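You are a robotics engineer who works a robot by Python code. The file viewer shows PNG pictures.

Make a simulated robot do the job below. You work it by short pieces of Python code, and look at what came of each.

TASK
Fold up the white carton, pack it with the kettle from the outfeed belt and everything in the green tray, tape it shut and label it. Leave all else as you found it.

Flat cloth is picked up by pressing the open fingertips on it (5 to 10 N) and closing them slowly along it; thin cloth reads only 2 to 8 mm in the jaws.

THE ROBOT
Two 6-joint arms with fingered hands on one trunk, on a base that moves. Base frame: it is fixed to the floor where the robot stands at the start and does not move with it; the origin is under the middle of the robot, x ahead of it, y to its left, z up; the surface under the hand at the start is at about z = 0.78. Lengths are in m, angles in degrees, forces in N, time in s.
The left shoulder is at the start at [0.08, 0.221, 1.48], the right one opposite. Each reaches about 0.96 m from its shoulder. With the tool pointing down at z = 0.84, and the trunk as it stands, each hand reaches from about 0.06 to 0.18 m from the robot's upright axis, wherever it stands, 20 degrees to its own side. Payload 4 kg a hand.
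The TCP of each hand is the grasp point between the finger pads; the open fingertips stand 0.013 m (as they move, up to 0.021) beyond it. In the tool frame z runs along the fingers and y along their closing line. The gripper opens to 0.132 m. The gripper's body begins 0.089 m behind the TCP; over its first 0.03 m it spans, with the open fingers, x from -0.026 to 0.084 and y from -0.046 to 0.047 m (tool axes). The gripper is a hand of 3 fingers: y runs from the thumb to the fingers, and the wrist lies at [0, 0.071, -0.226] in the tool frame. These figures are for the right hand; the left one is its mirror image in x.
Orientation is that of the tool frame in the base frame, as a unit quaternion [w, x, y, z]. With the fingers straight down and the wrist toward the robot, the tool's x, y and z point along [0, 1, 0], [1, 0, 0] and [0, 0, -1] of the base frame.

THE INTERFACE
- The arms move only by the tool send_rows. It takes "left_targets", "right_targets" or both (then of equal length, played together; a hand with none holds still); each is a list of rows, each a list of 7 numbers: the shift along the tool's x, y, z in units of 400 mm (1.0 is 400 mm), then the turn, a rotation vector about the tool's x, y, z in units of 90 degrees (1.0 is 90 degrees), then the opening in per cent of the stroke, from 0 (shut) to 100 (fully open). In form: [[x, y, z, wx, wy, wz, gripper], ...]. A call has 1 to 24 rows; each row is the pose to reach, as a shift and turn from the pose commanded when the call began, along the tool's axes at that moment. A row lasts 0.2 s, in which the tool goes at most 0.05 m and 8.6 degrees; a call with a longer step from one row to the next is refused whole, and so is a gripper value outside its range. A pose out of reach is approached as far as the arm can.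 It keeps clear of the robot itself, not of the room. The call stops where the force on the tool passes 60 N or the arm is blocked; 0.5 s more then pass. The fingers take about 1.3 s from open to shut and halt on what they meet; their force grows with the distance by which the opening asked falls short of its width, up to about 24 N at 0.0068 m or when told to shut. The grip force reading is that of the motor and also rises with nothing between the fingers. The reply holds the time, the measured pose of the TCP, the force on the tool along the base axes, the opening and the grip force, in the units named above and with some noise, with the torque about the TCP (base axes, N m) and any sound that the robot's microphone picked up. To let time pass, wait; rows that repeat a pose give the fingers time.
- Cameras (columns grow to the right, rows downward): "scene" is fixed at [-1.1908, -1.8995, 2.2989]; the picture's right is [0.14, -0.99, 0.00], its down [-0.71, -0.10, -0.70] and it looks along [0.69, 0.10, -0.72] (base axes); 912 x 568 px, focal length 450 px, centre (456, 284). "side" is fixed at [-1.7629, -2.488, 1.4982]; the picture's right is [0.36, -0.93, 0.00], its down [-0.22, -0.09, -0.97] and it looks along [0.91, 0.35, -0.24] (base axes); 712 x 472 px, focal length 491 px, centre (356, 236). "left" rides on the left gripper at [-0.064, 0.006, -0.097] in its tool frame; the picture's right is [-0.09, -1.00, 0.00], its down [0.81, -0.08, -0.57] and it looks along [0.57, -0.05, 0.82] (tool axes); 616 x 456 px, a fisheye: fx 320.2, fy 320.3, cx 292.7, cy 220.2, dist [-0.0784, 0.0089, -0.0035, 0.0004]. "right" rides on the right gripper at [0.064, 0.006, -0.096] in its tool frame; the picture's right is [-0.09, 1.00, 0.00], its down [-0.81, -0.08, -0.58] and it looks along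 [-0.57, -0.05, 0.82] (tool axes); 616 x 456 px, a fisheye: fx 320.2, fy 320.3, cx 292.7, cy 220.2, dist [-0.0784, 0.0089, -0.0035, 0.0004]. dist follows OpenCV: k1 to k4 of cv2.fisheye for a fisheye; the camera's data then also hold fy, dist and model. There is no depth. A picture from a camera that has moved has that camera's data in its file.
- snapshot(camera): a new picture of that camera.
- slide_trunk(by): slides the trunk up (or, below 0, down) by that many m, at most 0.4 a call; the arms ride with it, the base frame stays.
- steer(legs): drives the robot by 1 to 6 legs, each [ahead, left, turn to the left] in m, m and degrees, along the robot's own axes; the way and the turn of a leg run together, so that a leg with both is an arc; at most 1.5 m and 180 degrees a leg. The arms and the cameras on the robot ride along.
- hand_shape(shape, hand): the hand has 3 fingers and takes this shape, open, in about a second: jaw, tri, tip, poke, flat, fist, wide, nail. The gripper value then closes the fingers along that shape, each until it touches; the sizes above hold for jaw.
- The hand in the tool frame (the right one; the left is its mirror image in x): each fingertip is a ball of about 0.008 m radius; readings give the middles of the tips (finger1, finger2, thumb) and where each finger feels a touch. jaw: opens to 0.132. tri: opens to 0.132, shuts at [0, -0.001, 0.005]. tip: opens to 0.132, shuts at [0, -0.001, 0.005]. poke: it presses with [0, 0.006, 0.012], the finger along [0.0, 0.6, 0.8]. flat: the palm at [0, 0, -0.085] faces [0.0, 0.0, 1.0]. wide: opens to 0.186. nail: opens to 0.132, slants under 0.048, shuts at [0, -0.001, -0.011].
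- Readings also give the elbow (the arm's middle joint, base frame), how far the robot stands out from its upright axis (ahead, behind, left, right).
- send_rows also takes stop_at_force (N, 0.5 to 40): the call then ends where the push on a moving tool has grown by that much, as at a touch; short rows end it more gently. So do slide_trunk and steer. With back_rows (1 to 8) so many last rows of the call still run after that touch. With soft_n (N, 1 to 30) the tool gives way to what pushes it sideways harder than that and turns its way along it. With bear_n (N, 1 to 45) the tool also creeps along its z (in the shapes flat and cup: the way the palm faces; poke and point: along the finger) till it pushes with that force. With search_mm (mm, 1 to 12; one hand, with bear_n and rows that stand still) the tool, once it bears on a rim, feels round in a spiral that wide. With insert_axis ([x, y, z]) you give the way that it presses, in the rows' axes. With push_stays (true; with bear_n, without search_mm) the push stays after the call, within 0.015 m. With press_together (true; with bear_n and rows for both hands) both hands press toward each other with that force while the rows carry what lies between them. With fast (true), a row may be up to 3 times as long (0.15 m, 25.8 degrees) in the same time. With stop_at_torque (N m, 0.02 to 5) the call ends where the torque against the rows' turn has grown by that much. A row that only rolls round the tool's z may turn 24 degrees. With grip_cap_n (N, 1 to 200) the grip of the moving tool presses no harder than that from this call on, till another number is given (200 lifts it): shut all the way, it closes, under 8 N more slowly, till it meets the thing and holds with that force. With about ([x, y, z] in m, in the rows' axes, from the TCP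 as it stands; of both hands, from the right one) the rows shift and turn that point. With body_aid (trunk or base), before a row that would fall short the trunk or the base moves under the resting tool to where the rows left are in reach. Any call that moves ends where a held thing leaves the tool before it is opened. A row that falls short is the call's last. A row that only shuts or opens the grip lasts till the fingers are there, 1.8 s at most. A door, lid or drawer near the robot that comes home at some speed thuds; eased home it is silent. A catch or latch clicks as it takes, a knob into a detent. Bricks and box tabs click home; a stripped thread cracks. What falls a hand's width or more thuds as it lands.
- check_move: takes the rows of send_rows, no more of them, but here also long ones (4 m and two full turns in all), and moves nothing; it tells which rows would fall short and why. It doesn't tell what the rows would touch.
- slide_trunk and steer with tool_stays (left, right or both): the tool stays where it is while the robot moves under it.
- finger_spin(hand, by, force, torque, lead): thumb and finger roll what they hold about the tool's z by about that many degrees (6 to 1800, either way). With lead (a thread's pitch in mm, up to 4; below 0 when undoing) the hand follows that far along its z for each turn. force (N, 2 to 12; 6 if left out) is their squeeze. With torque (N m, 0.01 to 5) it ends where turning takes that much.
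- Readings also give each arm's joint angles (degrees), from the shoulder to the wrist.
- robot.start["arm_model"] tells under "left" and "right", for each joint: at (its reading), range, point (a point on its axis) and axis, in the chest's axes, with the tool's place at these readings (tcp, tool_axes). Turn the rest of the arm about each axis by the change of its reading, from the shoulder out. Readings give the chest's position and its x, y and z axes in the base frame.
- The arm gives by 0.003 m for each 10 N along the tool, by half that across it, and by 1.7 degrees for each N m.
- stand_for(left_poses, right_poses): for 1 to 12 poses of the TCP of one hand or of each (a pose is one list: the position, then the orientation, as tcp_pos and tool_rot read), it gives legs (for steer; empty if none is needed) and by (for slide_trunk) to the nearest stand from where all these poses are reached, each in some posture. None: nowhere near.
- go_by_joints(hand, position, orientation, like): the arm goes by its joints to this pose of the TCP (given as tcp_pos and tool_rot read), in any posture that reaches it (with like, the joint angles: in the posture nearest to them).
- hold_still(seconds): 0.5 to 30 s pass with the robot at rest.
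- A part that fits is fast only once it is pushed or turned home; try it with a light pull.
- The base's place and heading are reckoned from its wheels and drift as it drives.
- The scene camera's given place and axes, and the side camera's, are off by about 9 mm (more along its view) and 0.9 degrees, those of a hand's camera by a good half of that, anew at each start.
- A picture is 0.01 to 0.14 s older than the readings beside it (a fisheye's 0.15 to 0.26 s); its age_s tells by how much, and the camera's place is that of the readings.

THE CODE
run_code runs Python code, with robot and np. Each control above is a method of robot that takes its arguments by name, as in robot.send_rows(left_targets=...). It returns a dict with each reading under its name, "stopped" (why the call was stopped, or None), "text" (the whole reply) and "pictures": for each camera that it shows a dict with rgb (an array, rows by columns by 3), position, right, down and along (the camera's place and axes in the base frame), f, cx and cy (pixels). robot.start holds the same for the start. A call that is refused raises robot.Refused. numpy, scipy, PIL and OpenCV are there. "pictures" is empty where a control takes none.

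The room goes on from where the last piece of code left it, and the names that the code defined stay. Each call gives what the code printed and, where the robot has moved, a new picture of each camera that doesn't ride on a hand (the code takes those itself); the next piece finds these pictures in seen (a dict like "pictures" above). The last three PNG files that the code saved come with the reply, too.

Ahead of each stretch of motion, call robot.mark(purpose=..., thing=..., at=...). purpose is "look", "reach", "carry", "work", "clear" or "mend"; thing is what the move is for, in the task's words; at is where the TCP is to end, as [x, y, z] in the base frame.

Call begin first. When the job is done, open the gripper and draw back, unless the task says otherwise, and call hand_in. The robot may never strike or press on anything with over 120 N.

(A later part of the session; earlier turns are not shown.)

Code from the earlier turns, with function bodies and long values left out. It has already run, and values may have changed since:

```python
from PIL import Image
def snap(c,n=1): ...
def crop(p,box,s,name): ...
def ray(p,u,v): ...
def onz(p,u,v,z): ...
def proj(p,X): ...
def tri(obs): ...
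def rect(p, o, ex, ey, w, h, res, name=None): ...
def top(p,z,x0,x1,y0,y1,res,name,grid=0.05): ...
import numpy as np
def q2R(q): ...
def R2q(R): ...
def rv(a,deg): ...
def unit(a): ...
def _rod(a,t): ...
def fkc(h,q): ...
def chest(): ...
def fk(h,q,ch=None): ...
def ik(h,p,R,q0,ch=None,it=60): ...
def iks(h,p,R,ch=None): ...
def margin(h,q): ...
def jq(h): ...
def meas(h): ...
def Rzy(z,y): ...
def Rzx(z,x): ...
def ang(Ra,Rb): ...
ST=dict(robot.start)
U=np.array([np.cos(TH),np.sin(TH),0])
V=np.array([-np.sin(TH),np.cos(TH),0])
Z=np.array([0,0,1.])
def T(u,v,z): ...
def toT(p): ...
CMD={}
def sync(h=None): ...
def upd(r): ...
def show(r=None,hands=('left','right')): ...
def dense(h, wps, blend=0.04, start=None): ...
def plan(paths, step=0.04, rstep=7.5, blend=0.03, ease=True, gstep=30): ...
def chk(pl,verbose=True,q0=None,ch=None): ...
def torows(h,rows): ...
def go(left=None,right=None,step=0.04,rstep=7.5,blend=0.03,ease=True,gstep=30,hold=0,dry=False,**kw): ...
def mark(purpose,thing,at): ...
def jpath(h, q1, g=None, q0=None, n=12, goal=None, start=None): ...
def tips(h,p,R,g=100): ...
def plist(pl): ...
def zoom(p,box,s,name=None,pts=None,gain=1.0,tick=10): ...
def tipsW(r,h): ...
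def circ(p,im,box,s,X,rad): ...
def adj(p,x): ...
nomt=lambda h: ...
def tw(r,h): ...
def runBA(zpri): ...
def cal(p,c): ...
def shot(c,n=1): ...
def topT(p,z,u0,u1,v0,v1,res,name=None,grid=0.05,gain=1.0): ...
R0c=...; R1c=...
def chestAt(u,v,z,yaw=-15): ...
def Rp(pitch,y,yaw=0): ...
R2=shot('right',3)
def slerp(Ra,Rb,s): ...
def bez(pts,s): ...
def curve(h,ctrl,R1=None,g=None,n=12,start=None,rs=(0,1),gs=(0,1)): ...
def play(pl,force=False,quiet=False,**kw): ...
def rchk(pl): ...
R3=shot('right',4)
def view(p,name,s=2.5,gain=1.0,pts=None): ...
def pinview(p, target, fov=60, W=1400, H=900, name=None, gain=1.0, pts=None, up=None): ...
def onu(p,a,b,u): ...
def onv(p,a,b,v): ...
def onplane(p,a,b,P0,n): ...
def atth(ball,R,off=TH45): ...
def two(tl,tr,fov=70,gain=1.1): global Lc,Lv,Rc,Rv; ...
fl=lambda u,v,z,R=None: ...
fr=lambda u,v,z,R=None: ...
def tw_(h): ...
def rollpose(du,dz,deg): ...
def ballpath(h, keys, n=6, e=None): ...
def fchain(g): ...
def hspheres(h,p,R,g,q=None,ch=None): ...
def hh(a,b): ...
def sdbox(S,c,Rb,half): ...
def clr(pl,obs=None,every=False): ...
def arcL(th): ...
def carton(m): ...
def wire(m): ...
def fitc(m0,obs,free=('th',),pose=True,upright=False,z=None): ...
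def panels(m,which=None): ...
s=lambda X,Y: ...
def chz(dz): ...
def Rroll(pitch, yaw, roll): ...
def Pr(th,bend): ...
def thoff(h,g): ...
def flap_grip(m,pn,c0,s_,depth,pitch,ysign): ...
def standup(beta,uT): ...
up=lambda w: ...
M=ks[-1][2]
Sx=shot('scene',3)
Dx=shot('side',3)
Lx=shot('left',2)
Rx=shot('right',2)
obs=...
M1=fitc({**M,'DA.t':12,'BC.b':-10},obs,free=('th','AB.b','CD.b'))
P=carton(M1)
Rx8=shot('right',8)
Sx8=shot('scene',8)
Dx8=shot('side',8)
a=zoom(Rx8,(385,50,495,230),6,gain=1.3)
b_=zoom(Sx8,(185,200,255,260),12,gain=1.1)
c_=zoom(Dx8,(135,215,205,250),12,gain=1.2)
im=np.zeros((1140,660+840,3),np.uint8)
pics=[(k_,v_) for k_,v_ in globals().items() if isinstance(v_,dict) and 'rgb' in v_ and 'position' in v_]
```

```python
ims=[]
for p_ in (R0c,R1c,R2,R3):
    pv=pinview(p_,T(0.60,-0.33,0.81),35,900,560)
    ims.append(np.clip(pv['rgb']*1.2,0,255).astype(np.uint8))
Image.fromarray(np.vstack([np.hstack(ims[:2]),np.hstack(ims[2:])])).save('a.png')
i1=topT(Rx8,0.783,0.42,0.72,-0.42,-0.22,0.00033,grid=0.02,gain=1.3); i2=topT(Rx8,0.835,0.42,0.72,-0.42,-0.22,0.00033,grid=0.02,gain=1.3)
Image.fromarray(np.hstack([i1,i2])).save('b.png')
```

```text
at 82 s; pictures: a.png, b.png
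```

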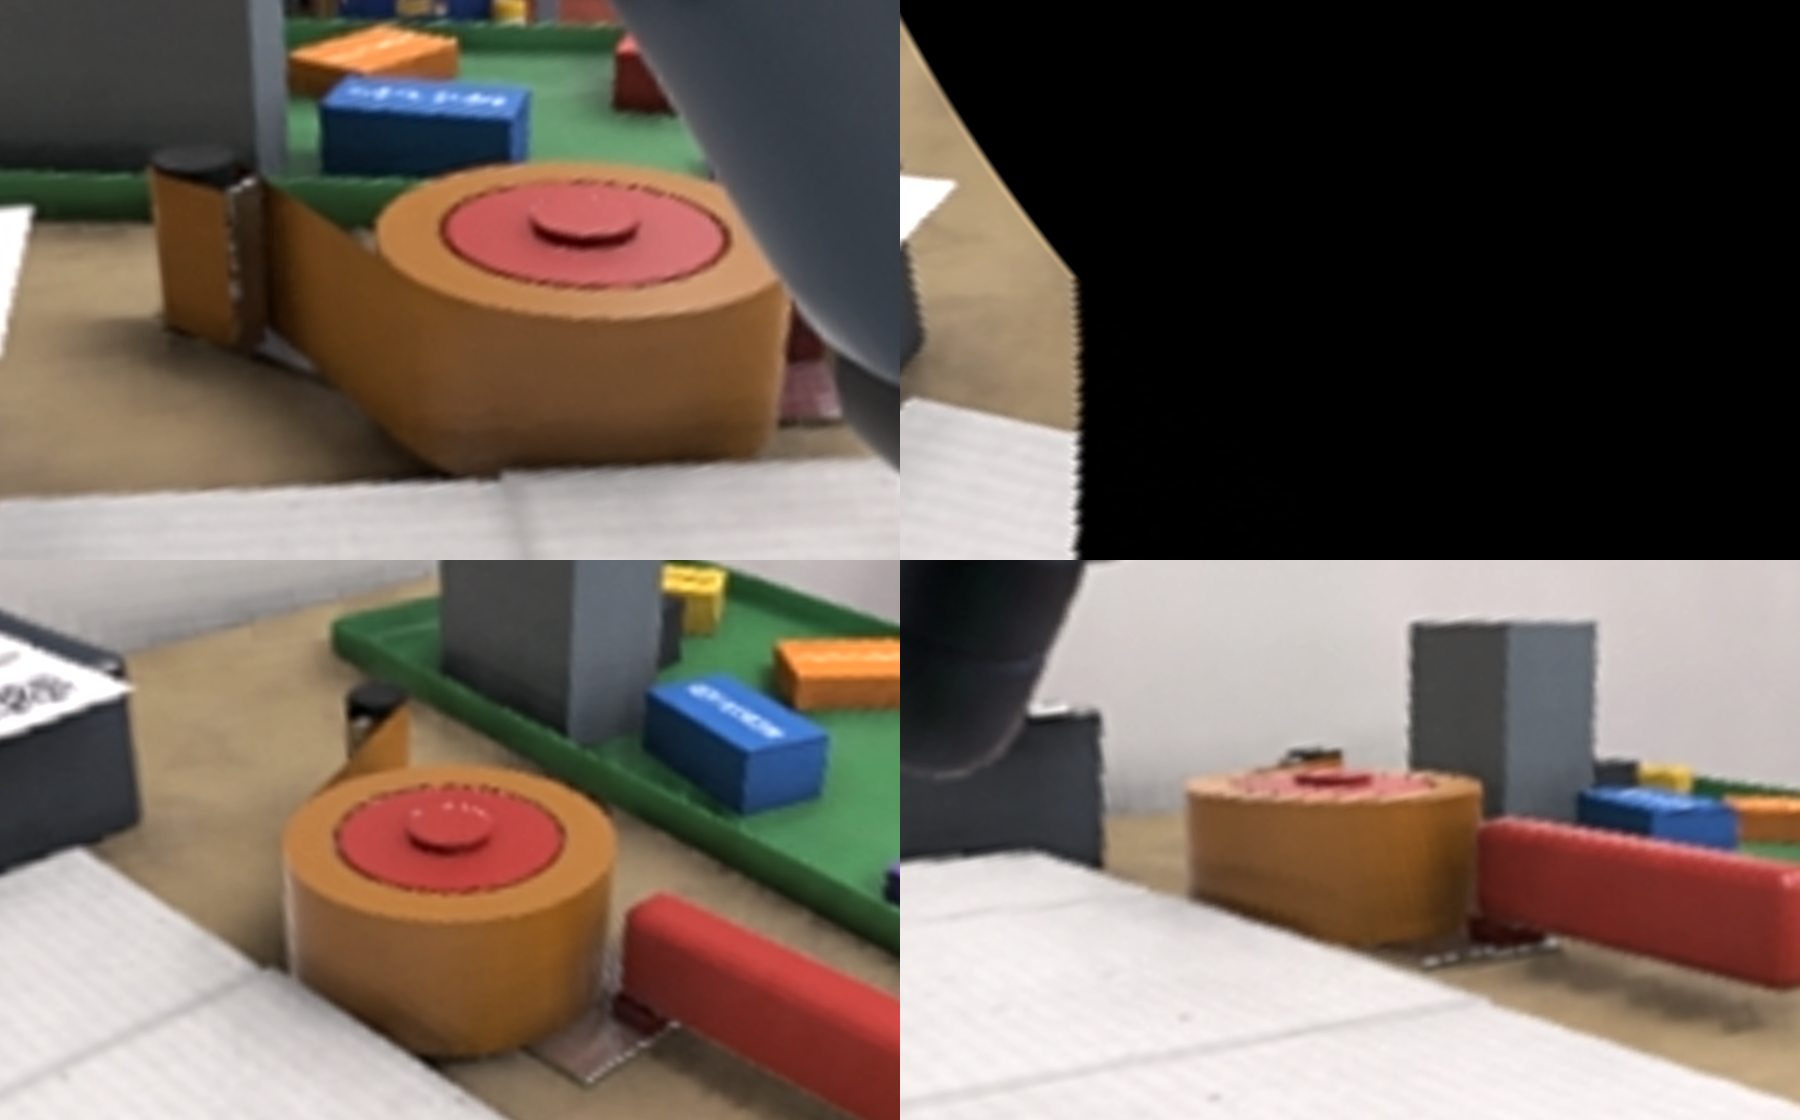

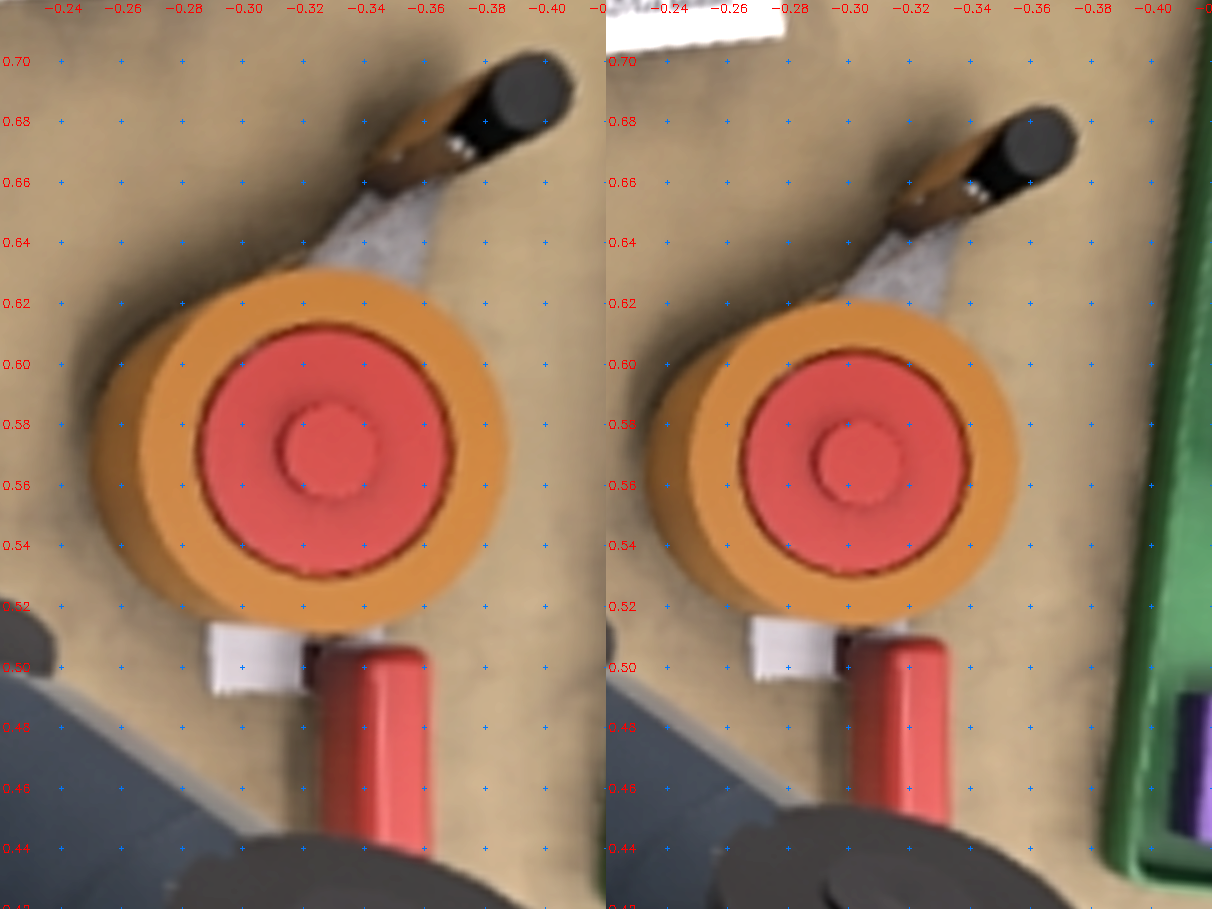

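```python
def foff(g): return np.array([0,0.008+0.066*g/100,0.005])
def fpose(ball,R,g): return (np.array(ball)-R@foff(g),R,g)
piv=T(0.366,0.08,0.781); Rs=rv(V,2.7)
print(toT(Rs@Z))
set_={h:(piv+Rs@(meas(h)[0]-piv),CMD[h][1],0) for h in ('left','right')}
for h in set_: print(h,toT(set_[h][0]))
M2={**M1,'c':piv+Rs@(M1['c']-piv),'R':Rs@M1['R']}
P=carton(M2); print({k_:toT(P[k_]).round(3) for k_ in ('A.b','B.b','C.b','D.b','AB.t.A','AB.t.B')})
def shortfold(h,f,r=0.088,tilt=15,g=45,u=0.53,vc=None,zc=1.0745,pitch=65):
    sg=1 if h=='left' else -1; vc=vc if vc is not None else (0.2395 if h=='left' else -0.0895)
    fr=np.radians(f); d=-sg*V*np.sin(fr)+Z*np.cos(fr); n=sg*V*np.cos(fr)+Z*np.sin(fr)
    R=rv(U,-sg*tilt)@Rp(pitch,sg*V)
    ball=T(u,vc,zc)+r*d+(0.0095+0.012*abs(R[:,0]@n))*n
    return fpose(ball,R,g)
print(toT(shortfold('left',0)[1][:,2]))
wp={h:[set_[h],shortfold(h,0,r=0.078,tilt=3,g=18,u=0.535),shortfold(h,5,r=0.086,tilt=8,g=36)]+[shortfold(h,f,tilt=15,g=42,pitch=68) for f in (20,35,50,65,80)] for h in ('left','right')}
pl=go(**wp,step=0.02,gstep=12,blend=0.008,dry=True); plist(pl); rchk(pl)
clr(pl,panels(M2,['DA.b','BC.b']))
```

```text
[ 0.047 -0.     0.999]
left [0.538 0.242 1.147]
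right [ 0.535 -0.088  1.151]
{'A.b': array([0.367, 0.252, 1.074]), 'B.b': array([0.595, 0.235, 1.074]), 'C.b': array([ 0.591, -0.094,  1.074]), 'D.b': array([ 0.363, -0.077,  1.074]), 'AB.t.A': array([0.37 , 0.252, 0.781]), 'AB.t.B': array([0.592, 0.235, 0.781])}
[ 0.423 -0.235 -0.875]
 chk left 12 rows err 0.0002  margin 17 jump 4 end [ -5.  34.  81.  51. -84.  99.]
 chk right 12 rows err 0.0002  margin 17 jump 4 end [ -5.  34.  82.  51. -84. 100.]
l [0.525 0.24  1.153] f [0.527 0.248 1.148] th [0.527 0.232 1.148] g0 [  2.  35.  89.  41. -98.  95.]
l [0.536 0.24  1.149] f [0.538 0.249 1.145] th [0.538 0.231 1.145] g2 [  2.  37.  86.  42. -97.  94.]
l [0.534 0.233 1.155] f [0.536 0.249 1.15 ] th [0.536 0.216 1.151] g13 [  2.  37.  87.  43. -97.  95.]
l [0.531 0.223 1.162] f [0.533 0.247 1.156] th [0.533 0.199 1.16 ] g24 [  2.  36.  88.  46. -96.  97.]
l [0.528 0.211 1.169] f [0.53  0.242 1.16 ] th [0.53  0.18  1.169] g36 [  2.  36.  88.  48. -96.  99.]
l [0.528 0.194 1.174] f [0.53  0.227 1.161] th [0.53  0.159 1.177] g40 [  2.  37.  87.  53. -94. 101.]
l [0.528 0.176 1.171] f [0.53  0.209 1.157] th [0.53  0.14  1.176] g42 [  0.  37.  86.  54. -93. 102.]
l [0.528 0.159 1.163] f [0.53  0.193 1.149] th [0.53  0.124 1.168] g42 [ -1.  36.  85.  53. -91. 102.]
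l [0.528 0.144 1.152] f [0.53  0.178 1.138] th [0.53  0.109 1.156] g42 [ -3.  36.  84.  52. -89. 102.]
l [0.528 0.132 1.137] f [0.53  0.166 1.123] th [0.53  0.097 1.142] g42 [ -4.  35.  83.  52. -87. 101.]
l [0.528 0.125 1.123] f [0.53  0.158 1.109] th [0.53  0.089 1.127] g42 [ -5.  34.  82.  52. -85.  99.]
l [0.528 0.122 1.117] f [0.53  0.155 1.104] th [0.53  0.086 1.122] g42 [ -5.  34.  81.  51. -84.  99.]
r [ 0.524 -0.089  1.154] f [ 0.526 -0.097  1.149] th [ 0.526 -0.081  1.149] g0 [  1.  35.  90.  41. -98.  96.]
r [ 0.534 -0.087  1.152] f [ 0.536 -0.096  1.148] th [ 0.536 -0.078  1.148] g2 [  1.  36.  88.  41. -97.  95.]
r [ 0.533 -0.082  1.156] f [ 0.535 -0.098  1.151] th [ 0.535 -0.065  1.152] g13 [  1.  36.  88.  43. -97.  96.]
r [ 0.531 -0.073  1.162] f [ 0.533 -0.097  1.156] th [ 0.533 -0.049  1.16 ] g24 [  1.  36.  88.  45. -96.  97.]
r [ 0.528 -0.061  1.169] f [ 0.53  -0.092  1.16 ] th [ 0.53  -0.03   1.169] g36 [  1.  36.  89.  48. -95.  99.]
r [ 0.528 -0.044  1.174] f [ 0.53  -0.077  1.161] th [ 0.53  -0.009  1.177] g40 [  1.  37.  87.  52. -94. 102.]
r [ 0.528 -0.026  1.171] f [ 0.53  -0.059  1.157] th [0.53  0.01  1.176] g42 [  0.  37.  86.  54. -92. 103.]
r [ 0.528 -0.009  1.163] f [ 0.53  -0.043  1.149] th [0.53  0.026 1.168] g42 [ -2.  36.  86.  53. -90. 103.]
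r [0.528 0.006 1.152] f [ 0.53  -0.028  1.138] th [0.53  0.041 1.156] g42 [ -3.  35.  85.  52. -88. 102.]
r [0.528 0.018 1.137] f [ 0.53  -0.016  1.123] th [0.53  0.053 1.142] g42 [ -4.  35.  84.  51. -86. 101.]
r [0.528 0.025 1.123] f [ 0.53  -0.008  1.109] th [0.53  0.061 1.127] g42 [ -5.  34.  82.  51. -85. 100.]
r [0.528 0.028 1.117] f [ 0.53  -0.005  1.104] th [0.53  0.064 1.122] g42 [ -5.  34.  82.  51. -84. 100.]
 RCHK: every row is in reach
left fingertips at the last pose, as now bent (base frame): [[0.557, -0.016, 1.116], [0.536, -0.011, 1.106], [0.542, -0.026, 1.116]]
right fingertips at the last pose, as now bent (base frame): [[0.524, -0.12, 1.117], [0.503, -0.11, 1.109], [0.515, -0.103, 1.121]]
 clear: {'hands': (-0.022, 'row', 10, 'sph', 8, 8), 'l-BC.b': (0.048, 'row', 11, 'sph', 26), 'l-DA.b': (0.034, 'row', 11, 'sph', 53), 'l-table': (0.311, 'row', 11, 'sph', 13), 'r-BC.b': (0.047, 'row', 11, 'sph', 13), 'r-DA.b': (0.038, 'row', 11, 'sph', 53), 'r-table': (0.311, 'row', 11, 'sph', 26)}
at 82 s; pictures: scene, side
```

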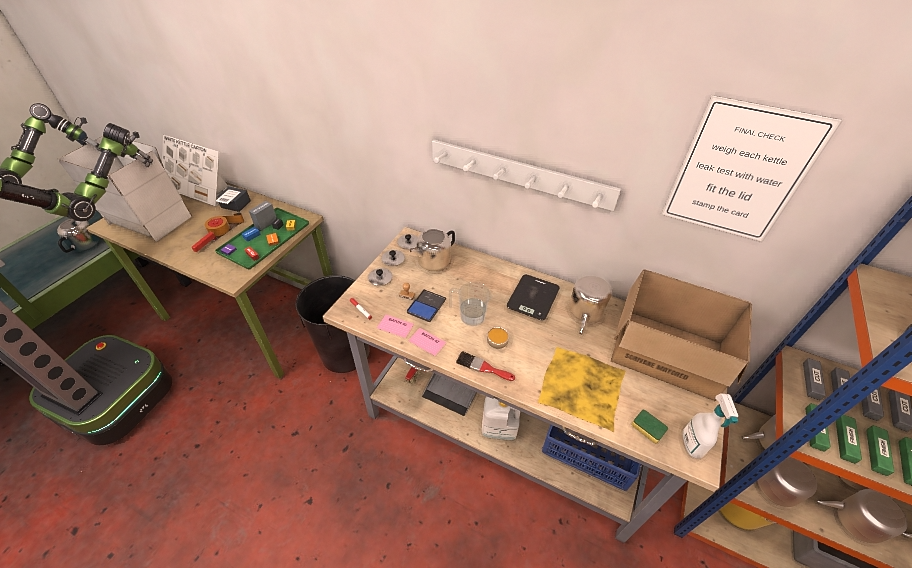

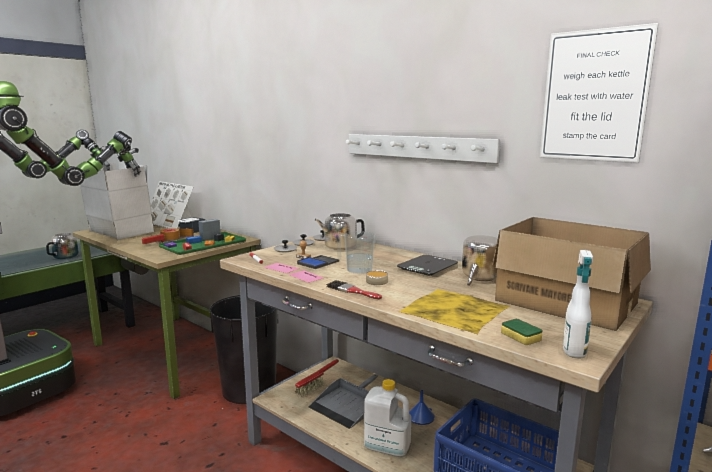

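```python
wp={h:[set_[h],shortfold(h,0,r=0.078,tilt=3,g=16,u=0.535),shortfold(h,4,r=0.086,tilt=8,g=28)]+[shortfold(h,f,tilt=t_,g=28,pitch=68) for f,t_ in ((18,14),(32,19),(46,23),(60,25))] for h in ('left','right')}
pl=go(**wp,step=0.014,gstep=10,blend=0.006,dry=True)
b_=clr(pl,panels(M2,['DA.b','BC.b']))
if b_['hands'][0]>0.02:
    mark('work','short bottom flaps of the white carton',pl['right'][-1][0])
    for h in pl: pl[h]+=[pl[h][-1]]*2
    r=play(pl)
    Lx=shot('left'); Rx=shot('right'); Sx=shot('scene',2); Dx=shot('side',2)
    Image.fromarray(np.hstack([zoom(Lx,(0,0,616,456),1.5,tick=50),zoom(Rx,(0,0,616,456),1.5,tick=50)])).save('hands.png')
    a=zoom(Sx,(40,90,240,260),5,pts=wire(M2)); b_=zoom(Dx,(50,110,200,260),5.667,pts=wire(M2))
    Image.fromarray(np.hstack([a[:850],b_[:850]])).save('a.png')
```

```text
chk left 12 rows err 0.0002  margin 17 jump 4 end [  1.  34.  82.  63. -85.  99.]
 chk right 12 rows err 0.0002  margin 17 jump 4 end [  0.  34.  83.  62. -85. 100.]
 clear: {'hands': (0.052, 'row', 11, 'sph', 8, 8), 'l-BC.b': (0.052, 'row', 2, 'sph', 26), 'l-DA.b': (0.05, 'row', 11, 'sph', 53), 'l-table': (0.338, 'row', 11, 'sph', 13), 'r-BC.b': (0.049, 'row', 2, 'sph', 13), 'r-DA.b': (0.064, 'row', 11, 'sph', 53), 'r-table': (0.338, 'row', 11, 'sph', 26)}
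 chk left 14 rows err 0.0002  margin 17 jump 4 end [  1.  34.  82.  63. -85.  99.]
 chk right 14 rows err 0.0002  margin 17 jump 4 end [  0.  34.  83.  62. -85. 100.]
t 85.6 stopped: None
  left T [0.53 0.15 1.15] F(T) [ 0.9 -0.1 12.1] tq [ 0.5   0.13 -0.09] w 0.0376 gf 5.5 q [  1.  34.  83.  62. -86. 100.] err [1.7 1.9 4.4] 0.7
  right T [0.525 0.005 1.151] F(T) [0.3 3.2 4.5] tq [-0.08  0.05 -0.02] w 0.0343 gf 0.0 q [  0.  33.  85.  62. -85. 101.] err [-3.3  3.6  4.7] 0.3
   | left_mean force: [1.32, 2.95, 10.29]
   | left_touch: [-, [0.016, 0.0261, 0.0128], [-0.0013, -0.023, -0.0006]]
   | right_mean force: [0.56, 1.38, 3.65]
   | right_touch: [-, [-0.0139, 0.0336, 0.0002], -]
   | left joints allow a turn about the tool's z of: [50.0, -60.0]
   | right joints allow a turn about the tool's z of: [60.0, -50.0]
at 86 s; pictures: scene, side, hands.png, a.png
```

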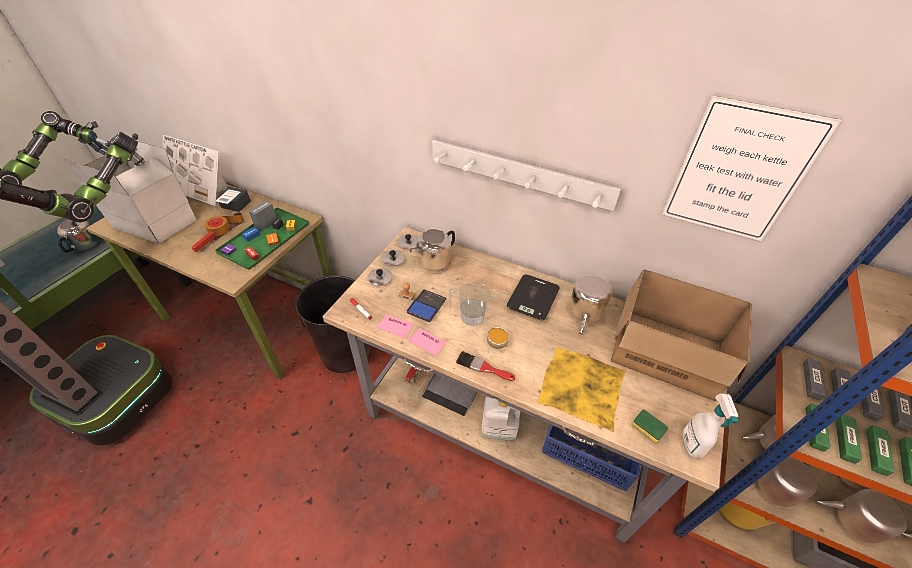

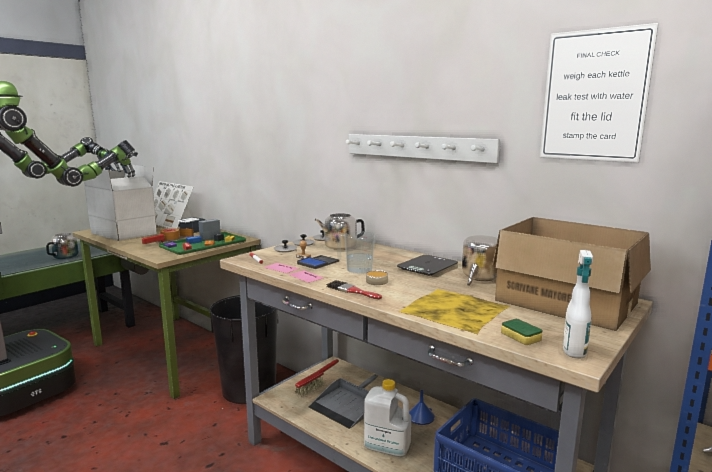

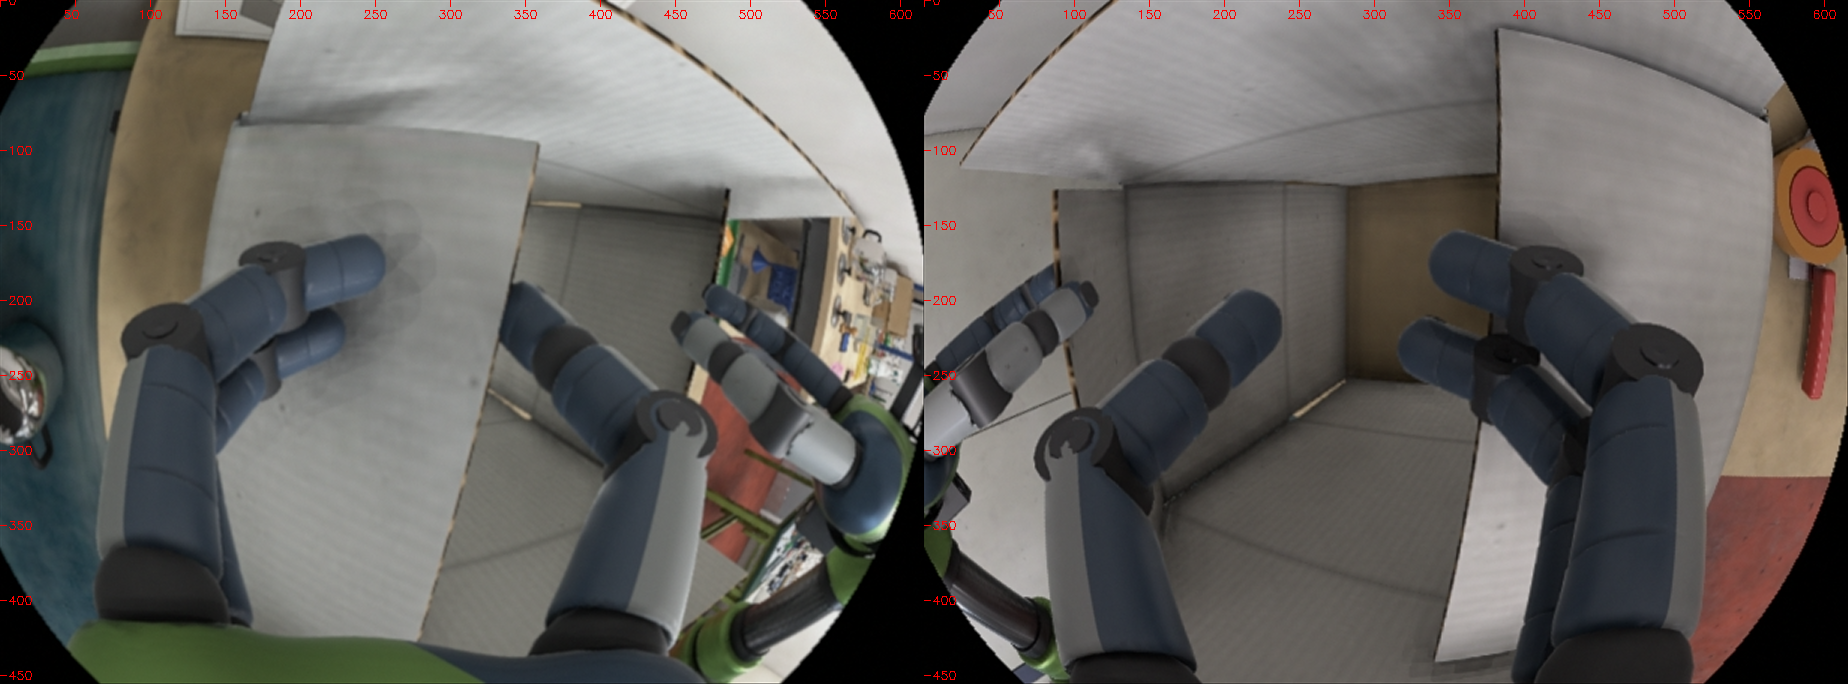

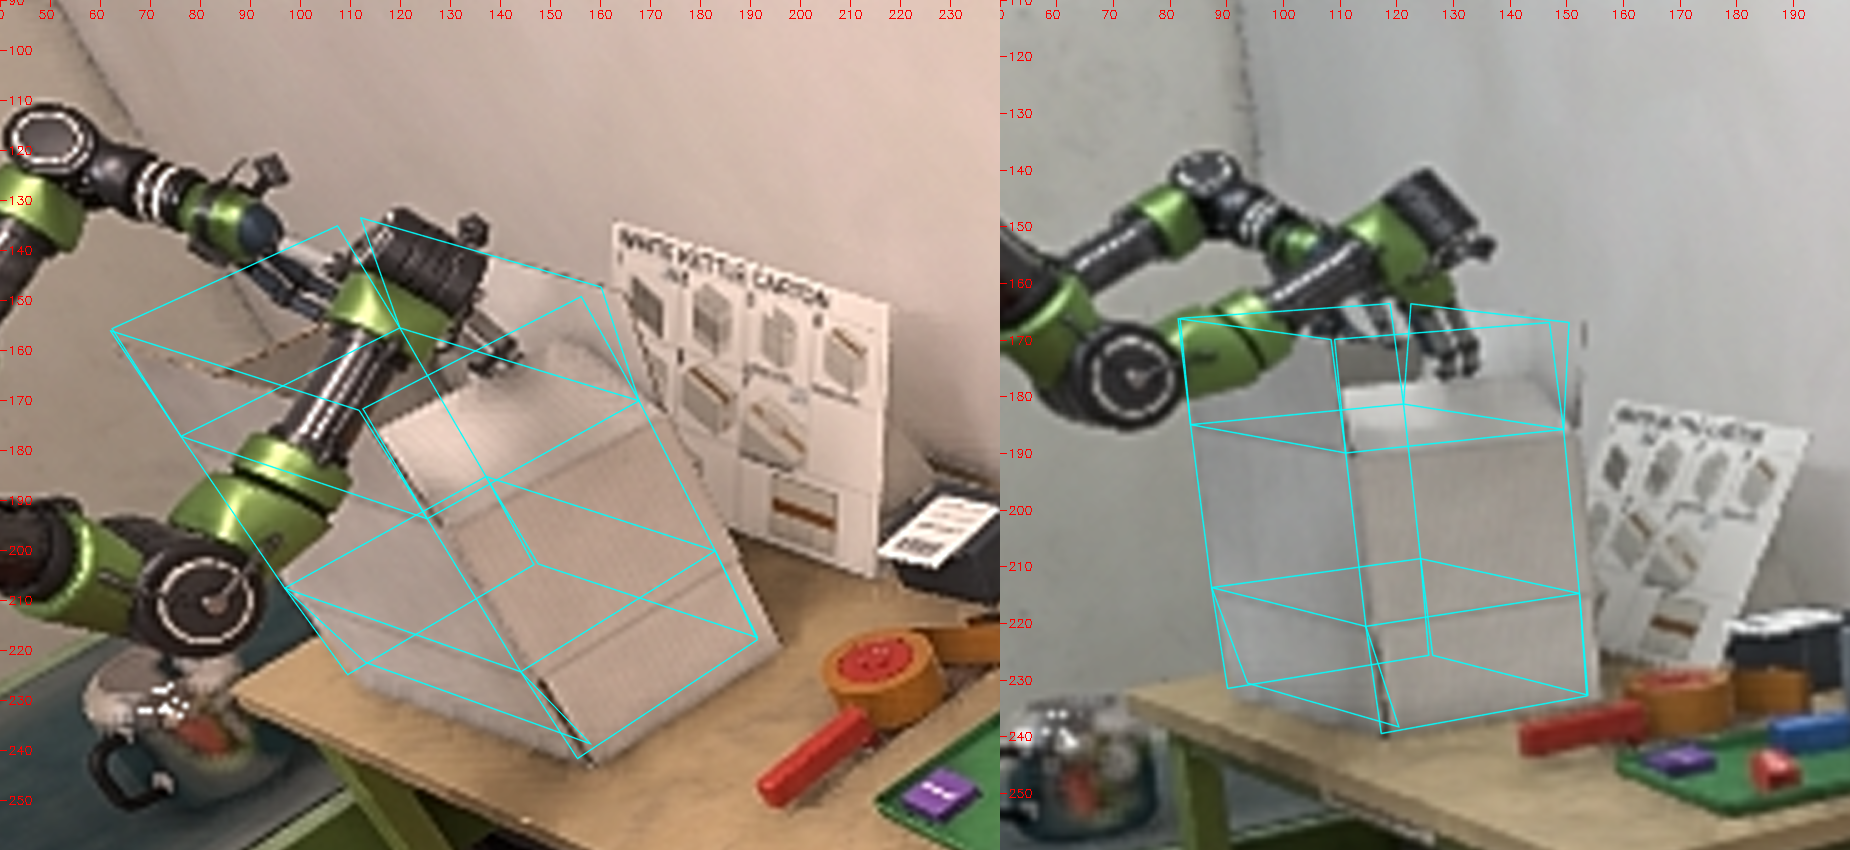

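```python
obs=[(Lx,'B.b',155,80),(Lx,'AB.b.B',359,95),(Lx,'CD.b.C',485,125),(Lx,'C.t',386,137),(Lx,'CD.t.C',355,136),(Lx,'D.t',354,280),(Lx,'CD.t.D',327,261),(Lx,'BC.b.C',573,147),
(Rx,'CD.b.C',384,20),(Rx,'C.b',560,78),(Rx,'CD.b.D',341,440),(Rx,'B.b',135,124),(Rx,'AB.b.B',88,125),(Rx,'BC.b.B',25,111),(Rx,'B.t',240,122),(Rx,'AB.t.B',282,124),(Rx,'A.t',245,279),(Rx,'AB.t.A',281,253),(Rx,'A.b',161,335),
(Sx,'CD.t.C',196,219),(Sx,'CD.t.D',158,243),(Sx,'D.b',128,195)]
M3=fitc({**M2,'AB.b':55,'CD.b':55},obs,free=('th','AB.b','CD.b','BC.b','AB.t','CD.t'))
P=carton(M3); print({k_:toT(P[k_]).round(3) for k_ in P})
a=zoom(Sx,(40,90,240,260),5,pts=wire(M3)); b_=zoom(Dx,(50,110,200,260),5.667,pts=wire(M3))
Image.fromarray(np.hstack([a[:850],b_[:850]])).save('a.png')
view(Lx,'l.png',2.2,pts=wire(M3)); view(Rx,'r.png',2.2,pts=wire(M3))
for h in ('left','right'): print(h,tw_(h),[toT(x).round(3) for x in tipsW(ST,h)])
```

```text
fit c [0.474 0.048 0.99 ] e1 [ 0.011  1.    -0.012] a [-0.001 -0.012 -1.   ] {'th': np.float64(84.0), 'AB.b': np.float64(41.7), 'CD.b': np.float64(61.9), 'BC.b': np.float64(-9.2), 'AB.t': np.float64(-1.7), 'CD.t': np.float64(-5.8)} res [0.5 0.6 0.3 0.4 2.4 0.2 2.7 1.2 1.2 1.  1.  0.9 0.3 0.6 1.2 0.2 0.5 0.1 1.1 1.3 1.7 1. ]
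{'A.b': array([0.362, 0.226, 1.078]), 'B.b': array([0.589, 0.2  , 1.078]), 'C.b': array([ 0.586, -0.129,  1.082]), 'D.b': array([ 0.358, -0.103,  1.082]), 'AB.b.A': array([0.356, 0.152, 1.164]), 'AB.b.B': array([0.578, 0.126, 1.164]), 'BC.b.B': array([0.608, 0.198, 1.19 ]), 'BC.b.C': array([ 0.604, -0.125,  1.194]), 'CD.b.C': array([ 0.594, -0.028,  1.134]), 'CD.b.D': array([ 0.373, -0.002,  1.134]), 'DA.b.D': array([ 0.359, -0.098,  1.196]), 'DA.b.A': array([0.362, 0.225, 1.192]), 'A.t': array([0.362, 0.224, 0.899]), 'B.t': array([0.589, 0.198, 0.899]), 'C.t': array([ 0.586, -0.131,  0.903]), 'D.t': array([ 0.358, -0.105,  0.903]), 'AB.t.A': array([0.365, 0.226, 0.785]), 'AB.t.B': array([0.586, 0.2  , 0.785]), 'BC.t.B': array([0.589, 0.193, 0.785]), 'BC.t.C': array([ 0.585, -0.13 ,  0.789]), 'CD.t.C': array([ 0.581, -0.144,  0.79 ]), 'CD.t.D': array([ 0.36 , -0.118,  0.789]), 'DA.t.D': array([ 0.382, -0.103,  0.791]), 'DA.t.A': array([0.385, 0.22 , 0.787])}
left [None, array([0.52 , 0.167, 1.123]), array([0.531, 0.13 , 1.161])] [array([0.543, 0.166, 1.145]), array([0.521, 0.171, 1.131]), array([0.532, 0.123, 1.158])]
right [None, array([ 0.512, -0.023,  1.132]), None] [array([ 0.538, -0.018,  1.139]), array([ 0.515, -0.008,  1.135]), array([0.526, 0.031, 1.159])]
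at 86 s; pictures: a.png, l.png, r.png
```

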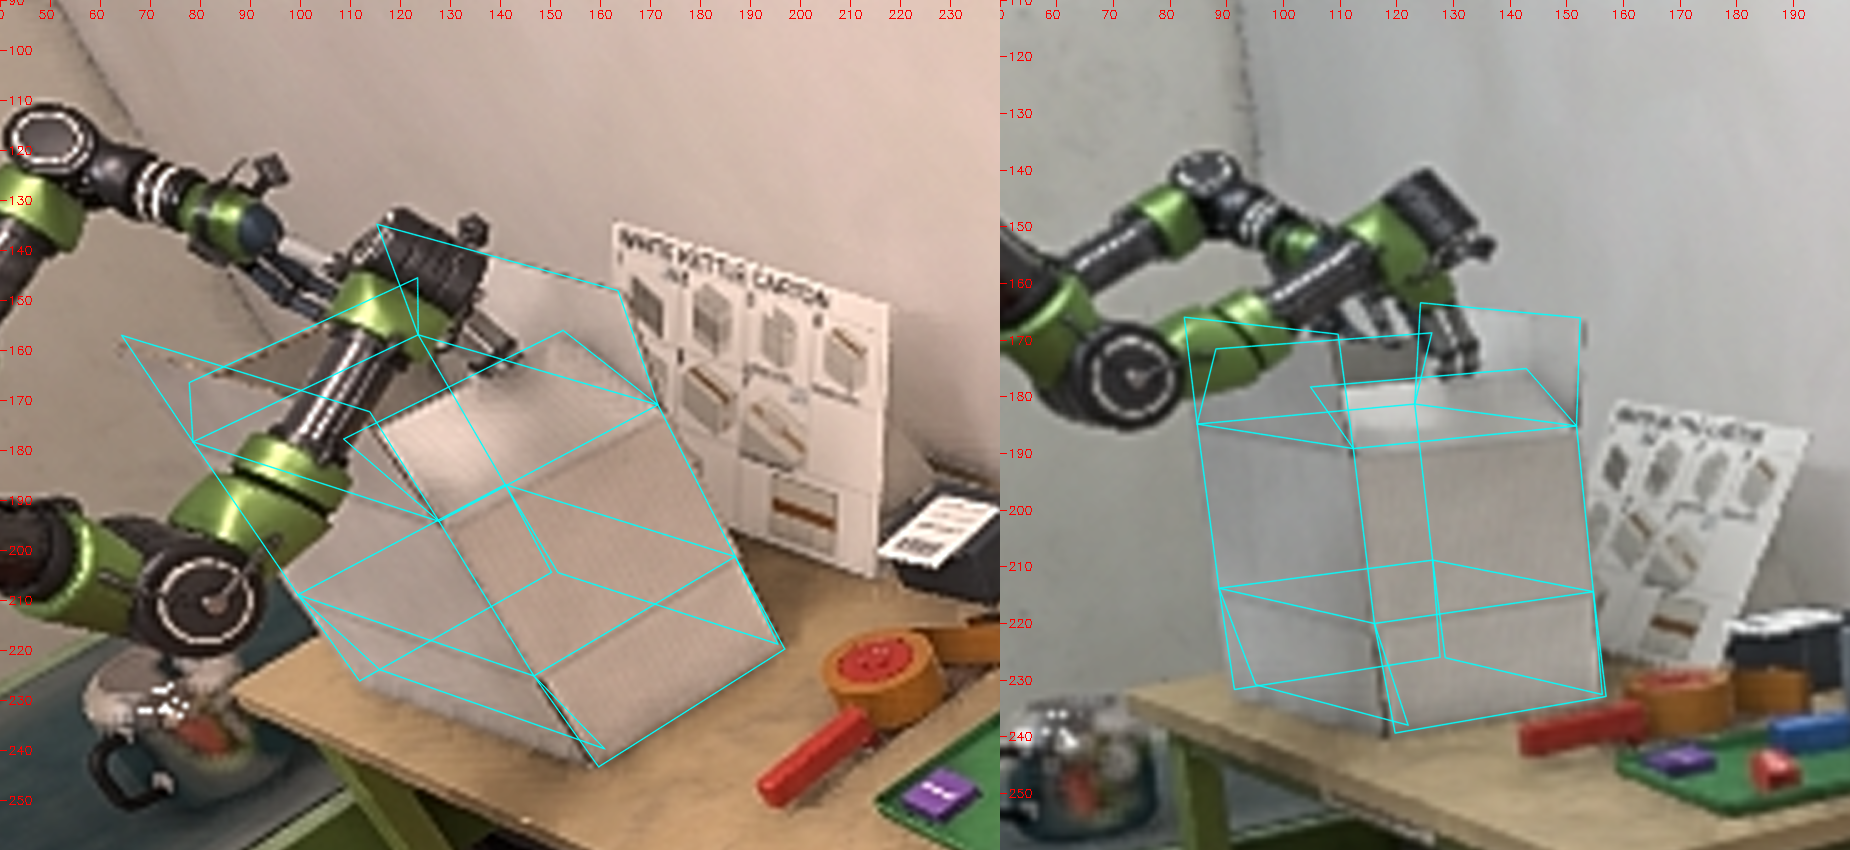

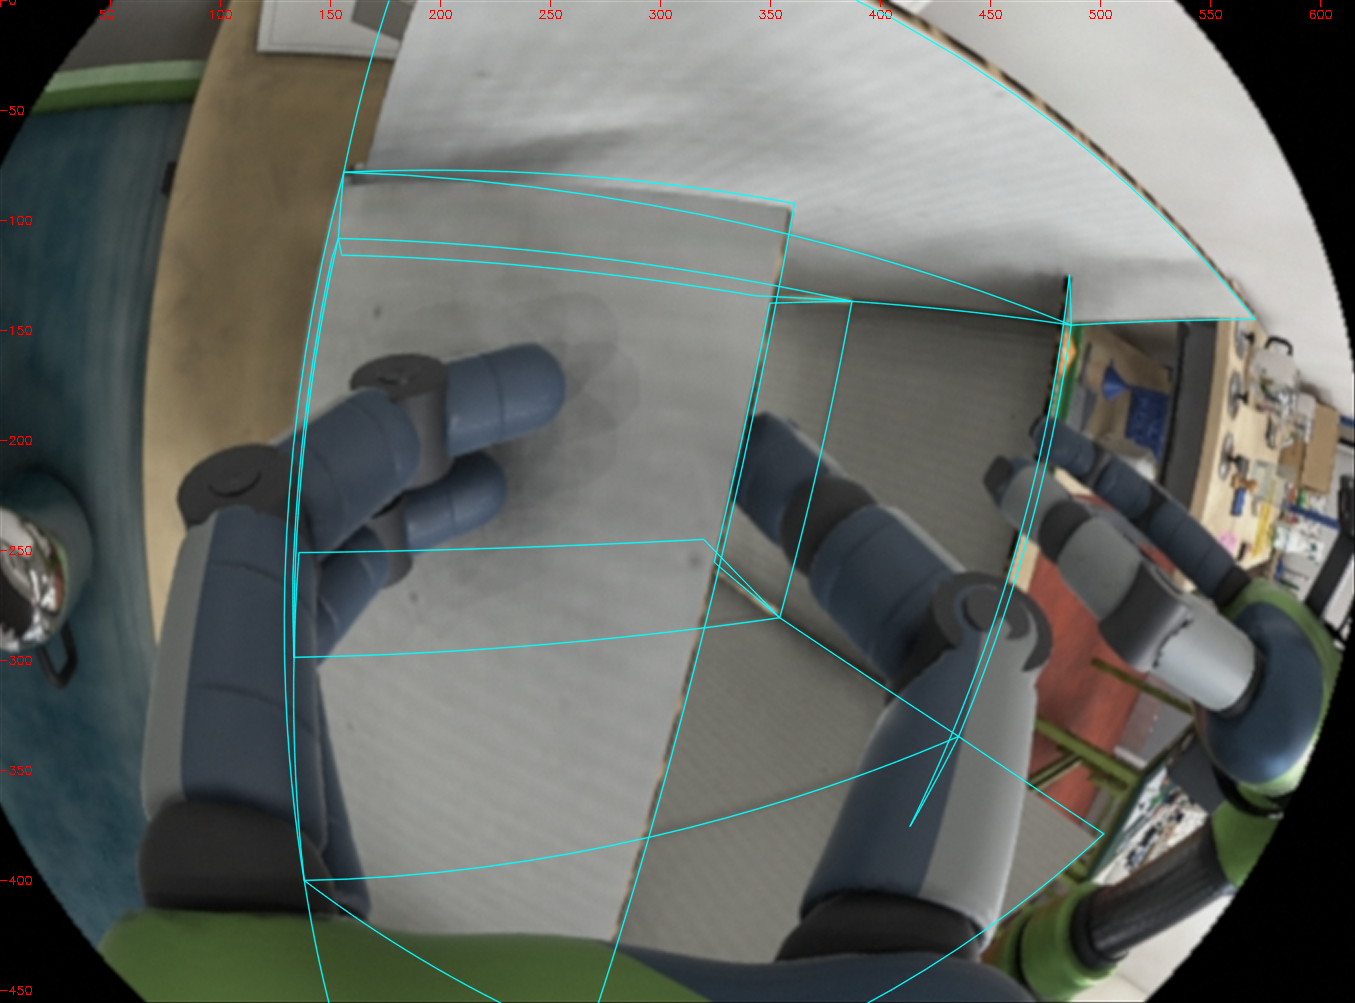

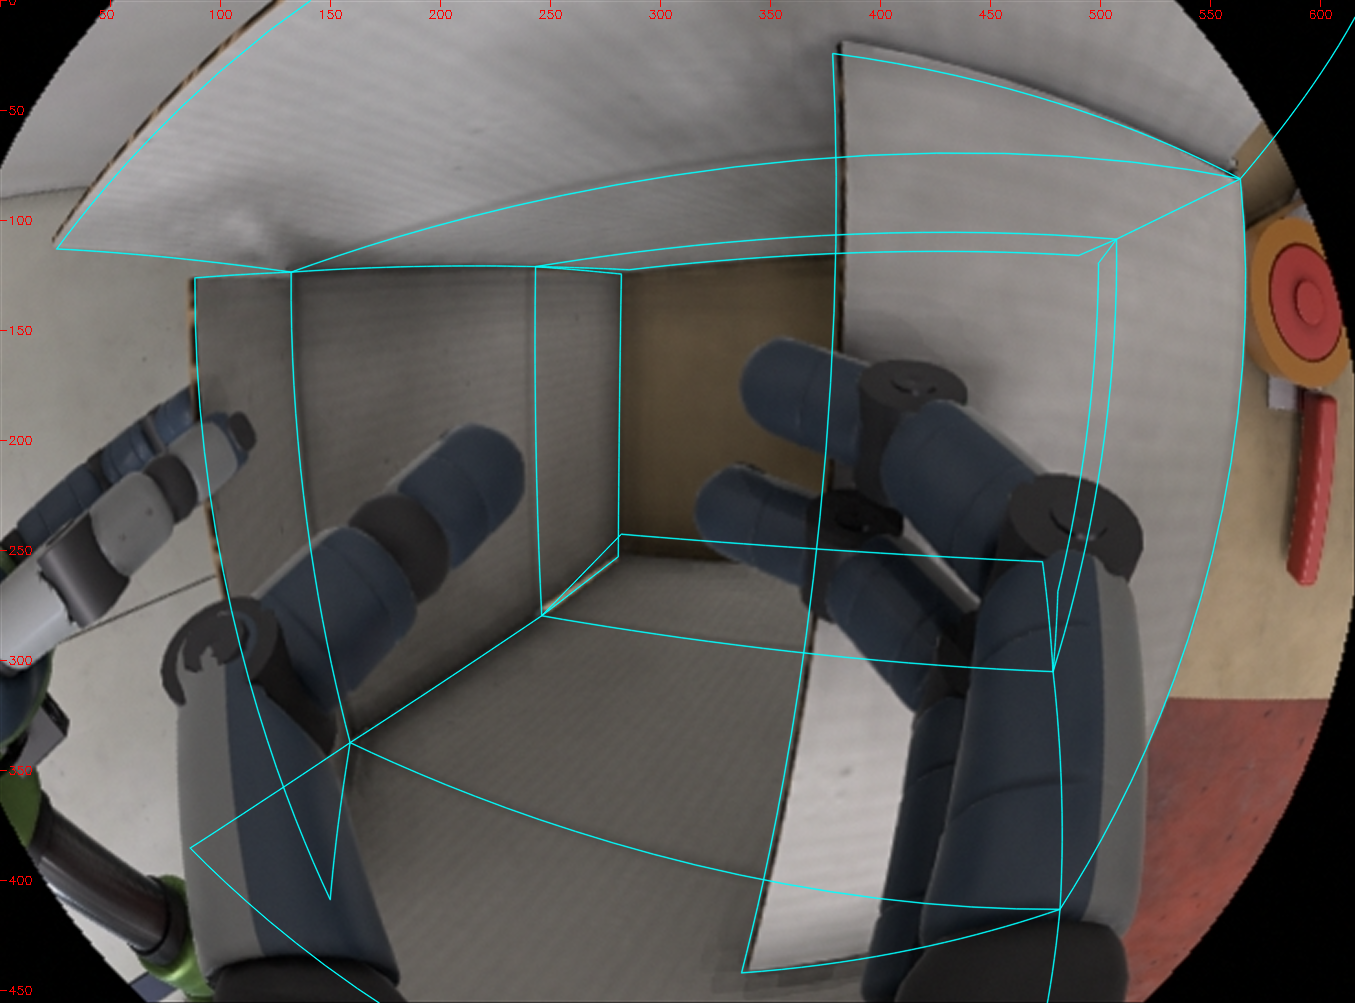

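```python
kl=dict(vc=0.207,zc=1.077,u=0.528,pitch=68); kr=dict(vc=-0.1225,zc=1.079,u=0.528,pitch=68)
wl=[shortfold('left',f,r=r_,tilt=t_,g=g_,**kl) for f,r_,t_,g_ in ((33,0.072,25,30),(35,0.088,25,30),(50,0.089,25,28),(65,0.088,25,26),(78,0.087,22,14),(90,0.086,18,4))]
wr=[shortfold('right',f,r=r_,tilt=t_,g=g_,**kr) for f,r_,t_,g_ in ((57,0.108,25,28),(57,0.094,25,28),(62,0.089,25,26),(70,0.088,25,22),(80,0.087,22,12),(90,0.086,18,4))]
pl=go(left=wl,right=wr,step=0.014,gstep=10,blend=0.006,dry=True,hold=2)
b_=clr(pl,panels(M3,['DA.b','BC.b']))
if b_['hands'][0]>0.015:
    mark('work','short bottom flaps of the white carton',pl['right'][-1][0])
    r=play(pl)
    Lx=shot('left'); Rx=shot('right'); Sx=shot('scene',2); Dx=shot('side',2)
    M4={**M3,'AB.b':90,'CD.b':90}
    Image.fromarray(np.hstack([zoom(Lx,(0,0,616,456),1.5,tick=50,pts=wire(M4)),zoom(Rx,(0,0,616,456),1.5,tick=50,pts=wire(M4))])).save('hands.png')
    a=zoom(Sx,(40,90,240,260),5,pts=wire(M4)); b_=zoom(Dx,(50,110,200,260),5.667,pts=wire(M4))
    Image.fromarray(np.hstack([a[:850],b_[:850]])).save('a.png')
    for h in ('left','right'): print(h,tw_(h))
```

```text
chk left 13 rows err 0.0002  margin 28 jump 2 end [ -5.  33.  79.  55. -81.  96.]
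 chk right 13 rows err 0.0002  margin 27 jump 3 end [  1.  32.  80.  57. -86.  94.]
 clear: {'hands': (0.05, 'row', 7, 'sph', 8, 8), 'l-BC.b': (0.039, 'row', 10, 'sph', 42), 'l-DA.b': (0.02, 'row', 10, 'sph', 54), 'l-table': (0.298, 'row', 10, 'sph', 13), 'r-BC.b': (0.037, 'row', 12, 'sph', 42), 'r-DA.b': (0.036, 'row', 12, 'sph', 53), 'r-table': (0.3, 'row', 10, 'sph', 26)}
 chk left 13 rows err 0.0002  margin 28 jump 2 end [ -5.  33.  79.  55. -81.  96.]
 chk right 13 rows err 0.0002  margin 27 jump 3 end [  1.  32.  80.  57. -86.  94.]
t 88.5 stopped: stopped in row 13 (left hand): the held thing left the tool; the commanded pose is now the measured one
  left T [0.528 0.113 1.105] F(T) [-0.   0.8  1.7] tq [ 0.05  0.   -0.02] w 0.0182 gf 15.1 q [ -5.  33.  80.  54. -82.  98.] err [0. 0. 0.] 0.0
  right T [ 0.523 -0.026  1.105] F(T) [ 0.3 -0.1  1.3] tq [ 0.02  0.06 -0.02] w 0.0028 gf 17.3 q [  1.  31.  83.  57. -87.  96.] err [0. 0. 0.] 0.0
   | left_mean force: [0.51, 0.36, 11.5]
   | left_touch: [-, [0.016, 0.008, 0.0105], -]
   | right_mean force: [-1.87, 1.44, 2.79]
   | left joints allow a turn about the tool's z of: [60.0, -60.0]
   | right joints allow a turn about the tool's z of: [70.0, -50.0]
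   | stopped in row 13 (left hand): the held thing left the tool; the commanded pose is now the measured one
left [None, array([0.517, 0.116, 1.087]), None]
right []
at 89 s; pictures: scene, side, hands.png, a.png
```

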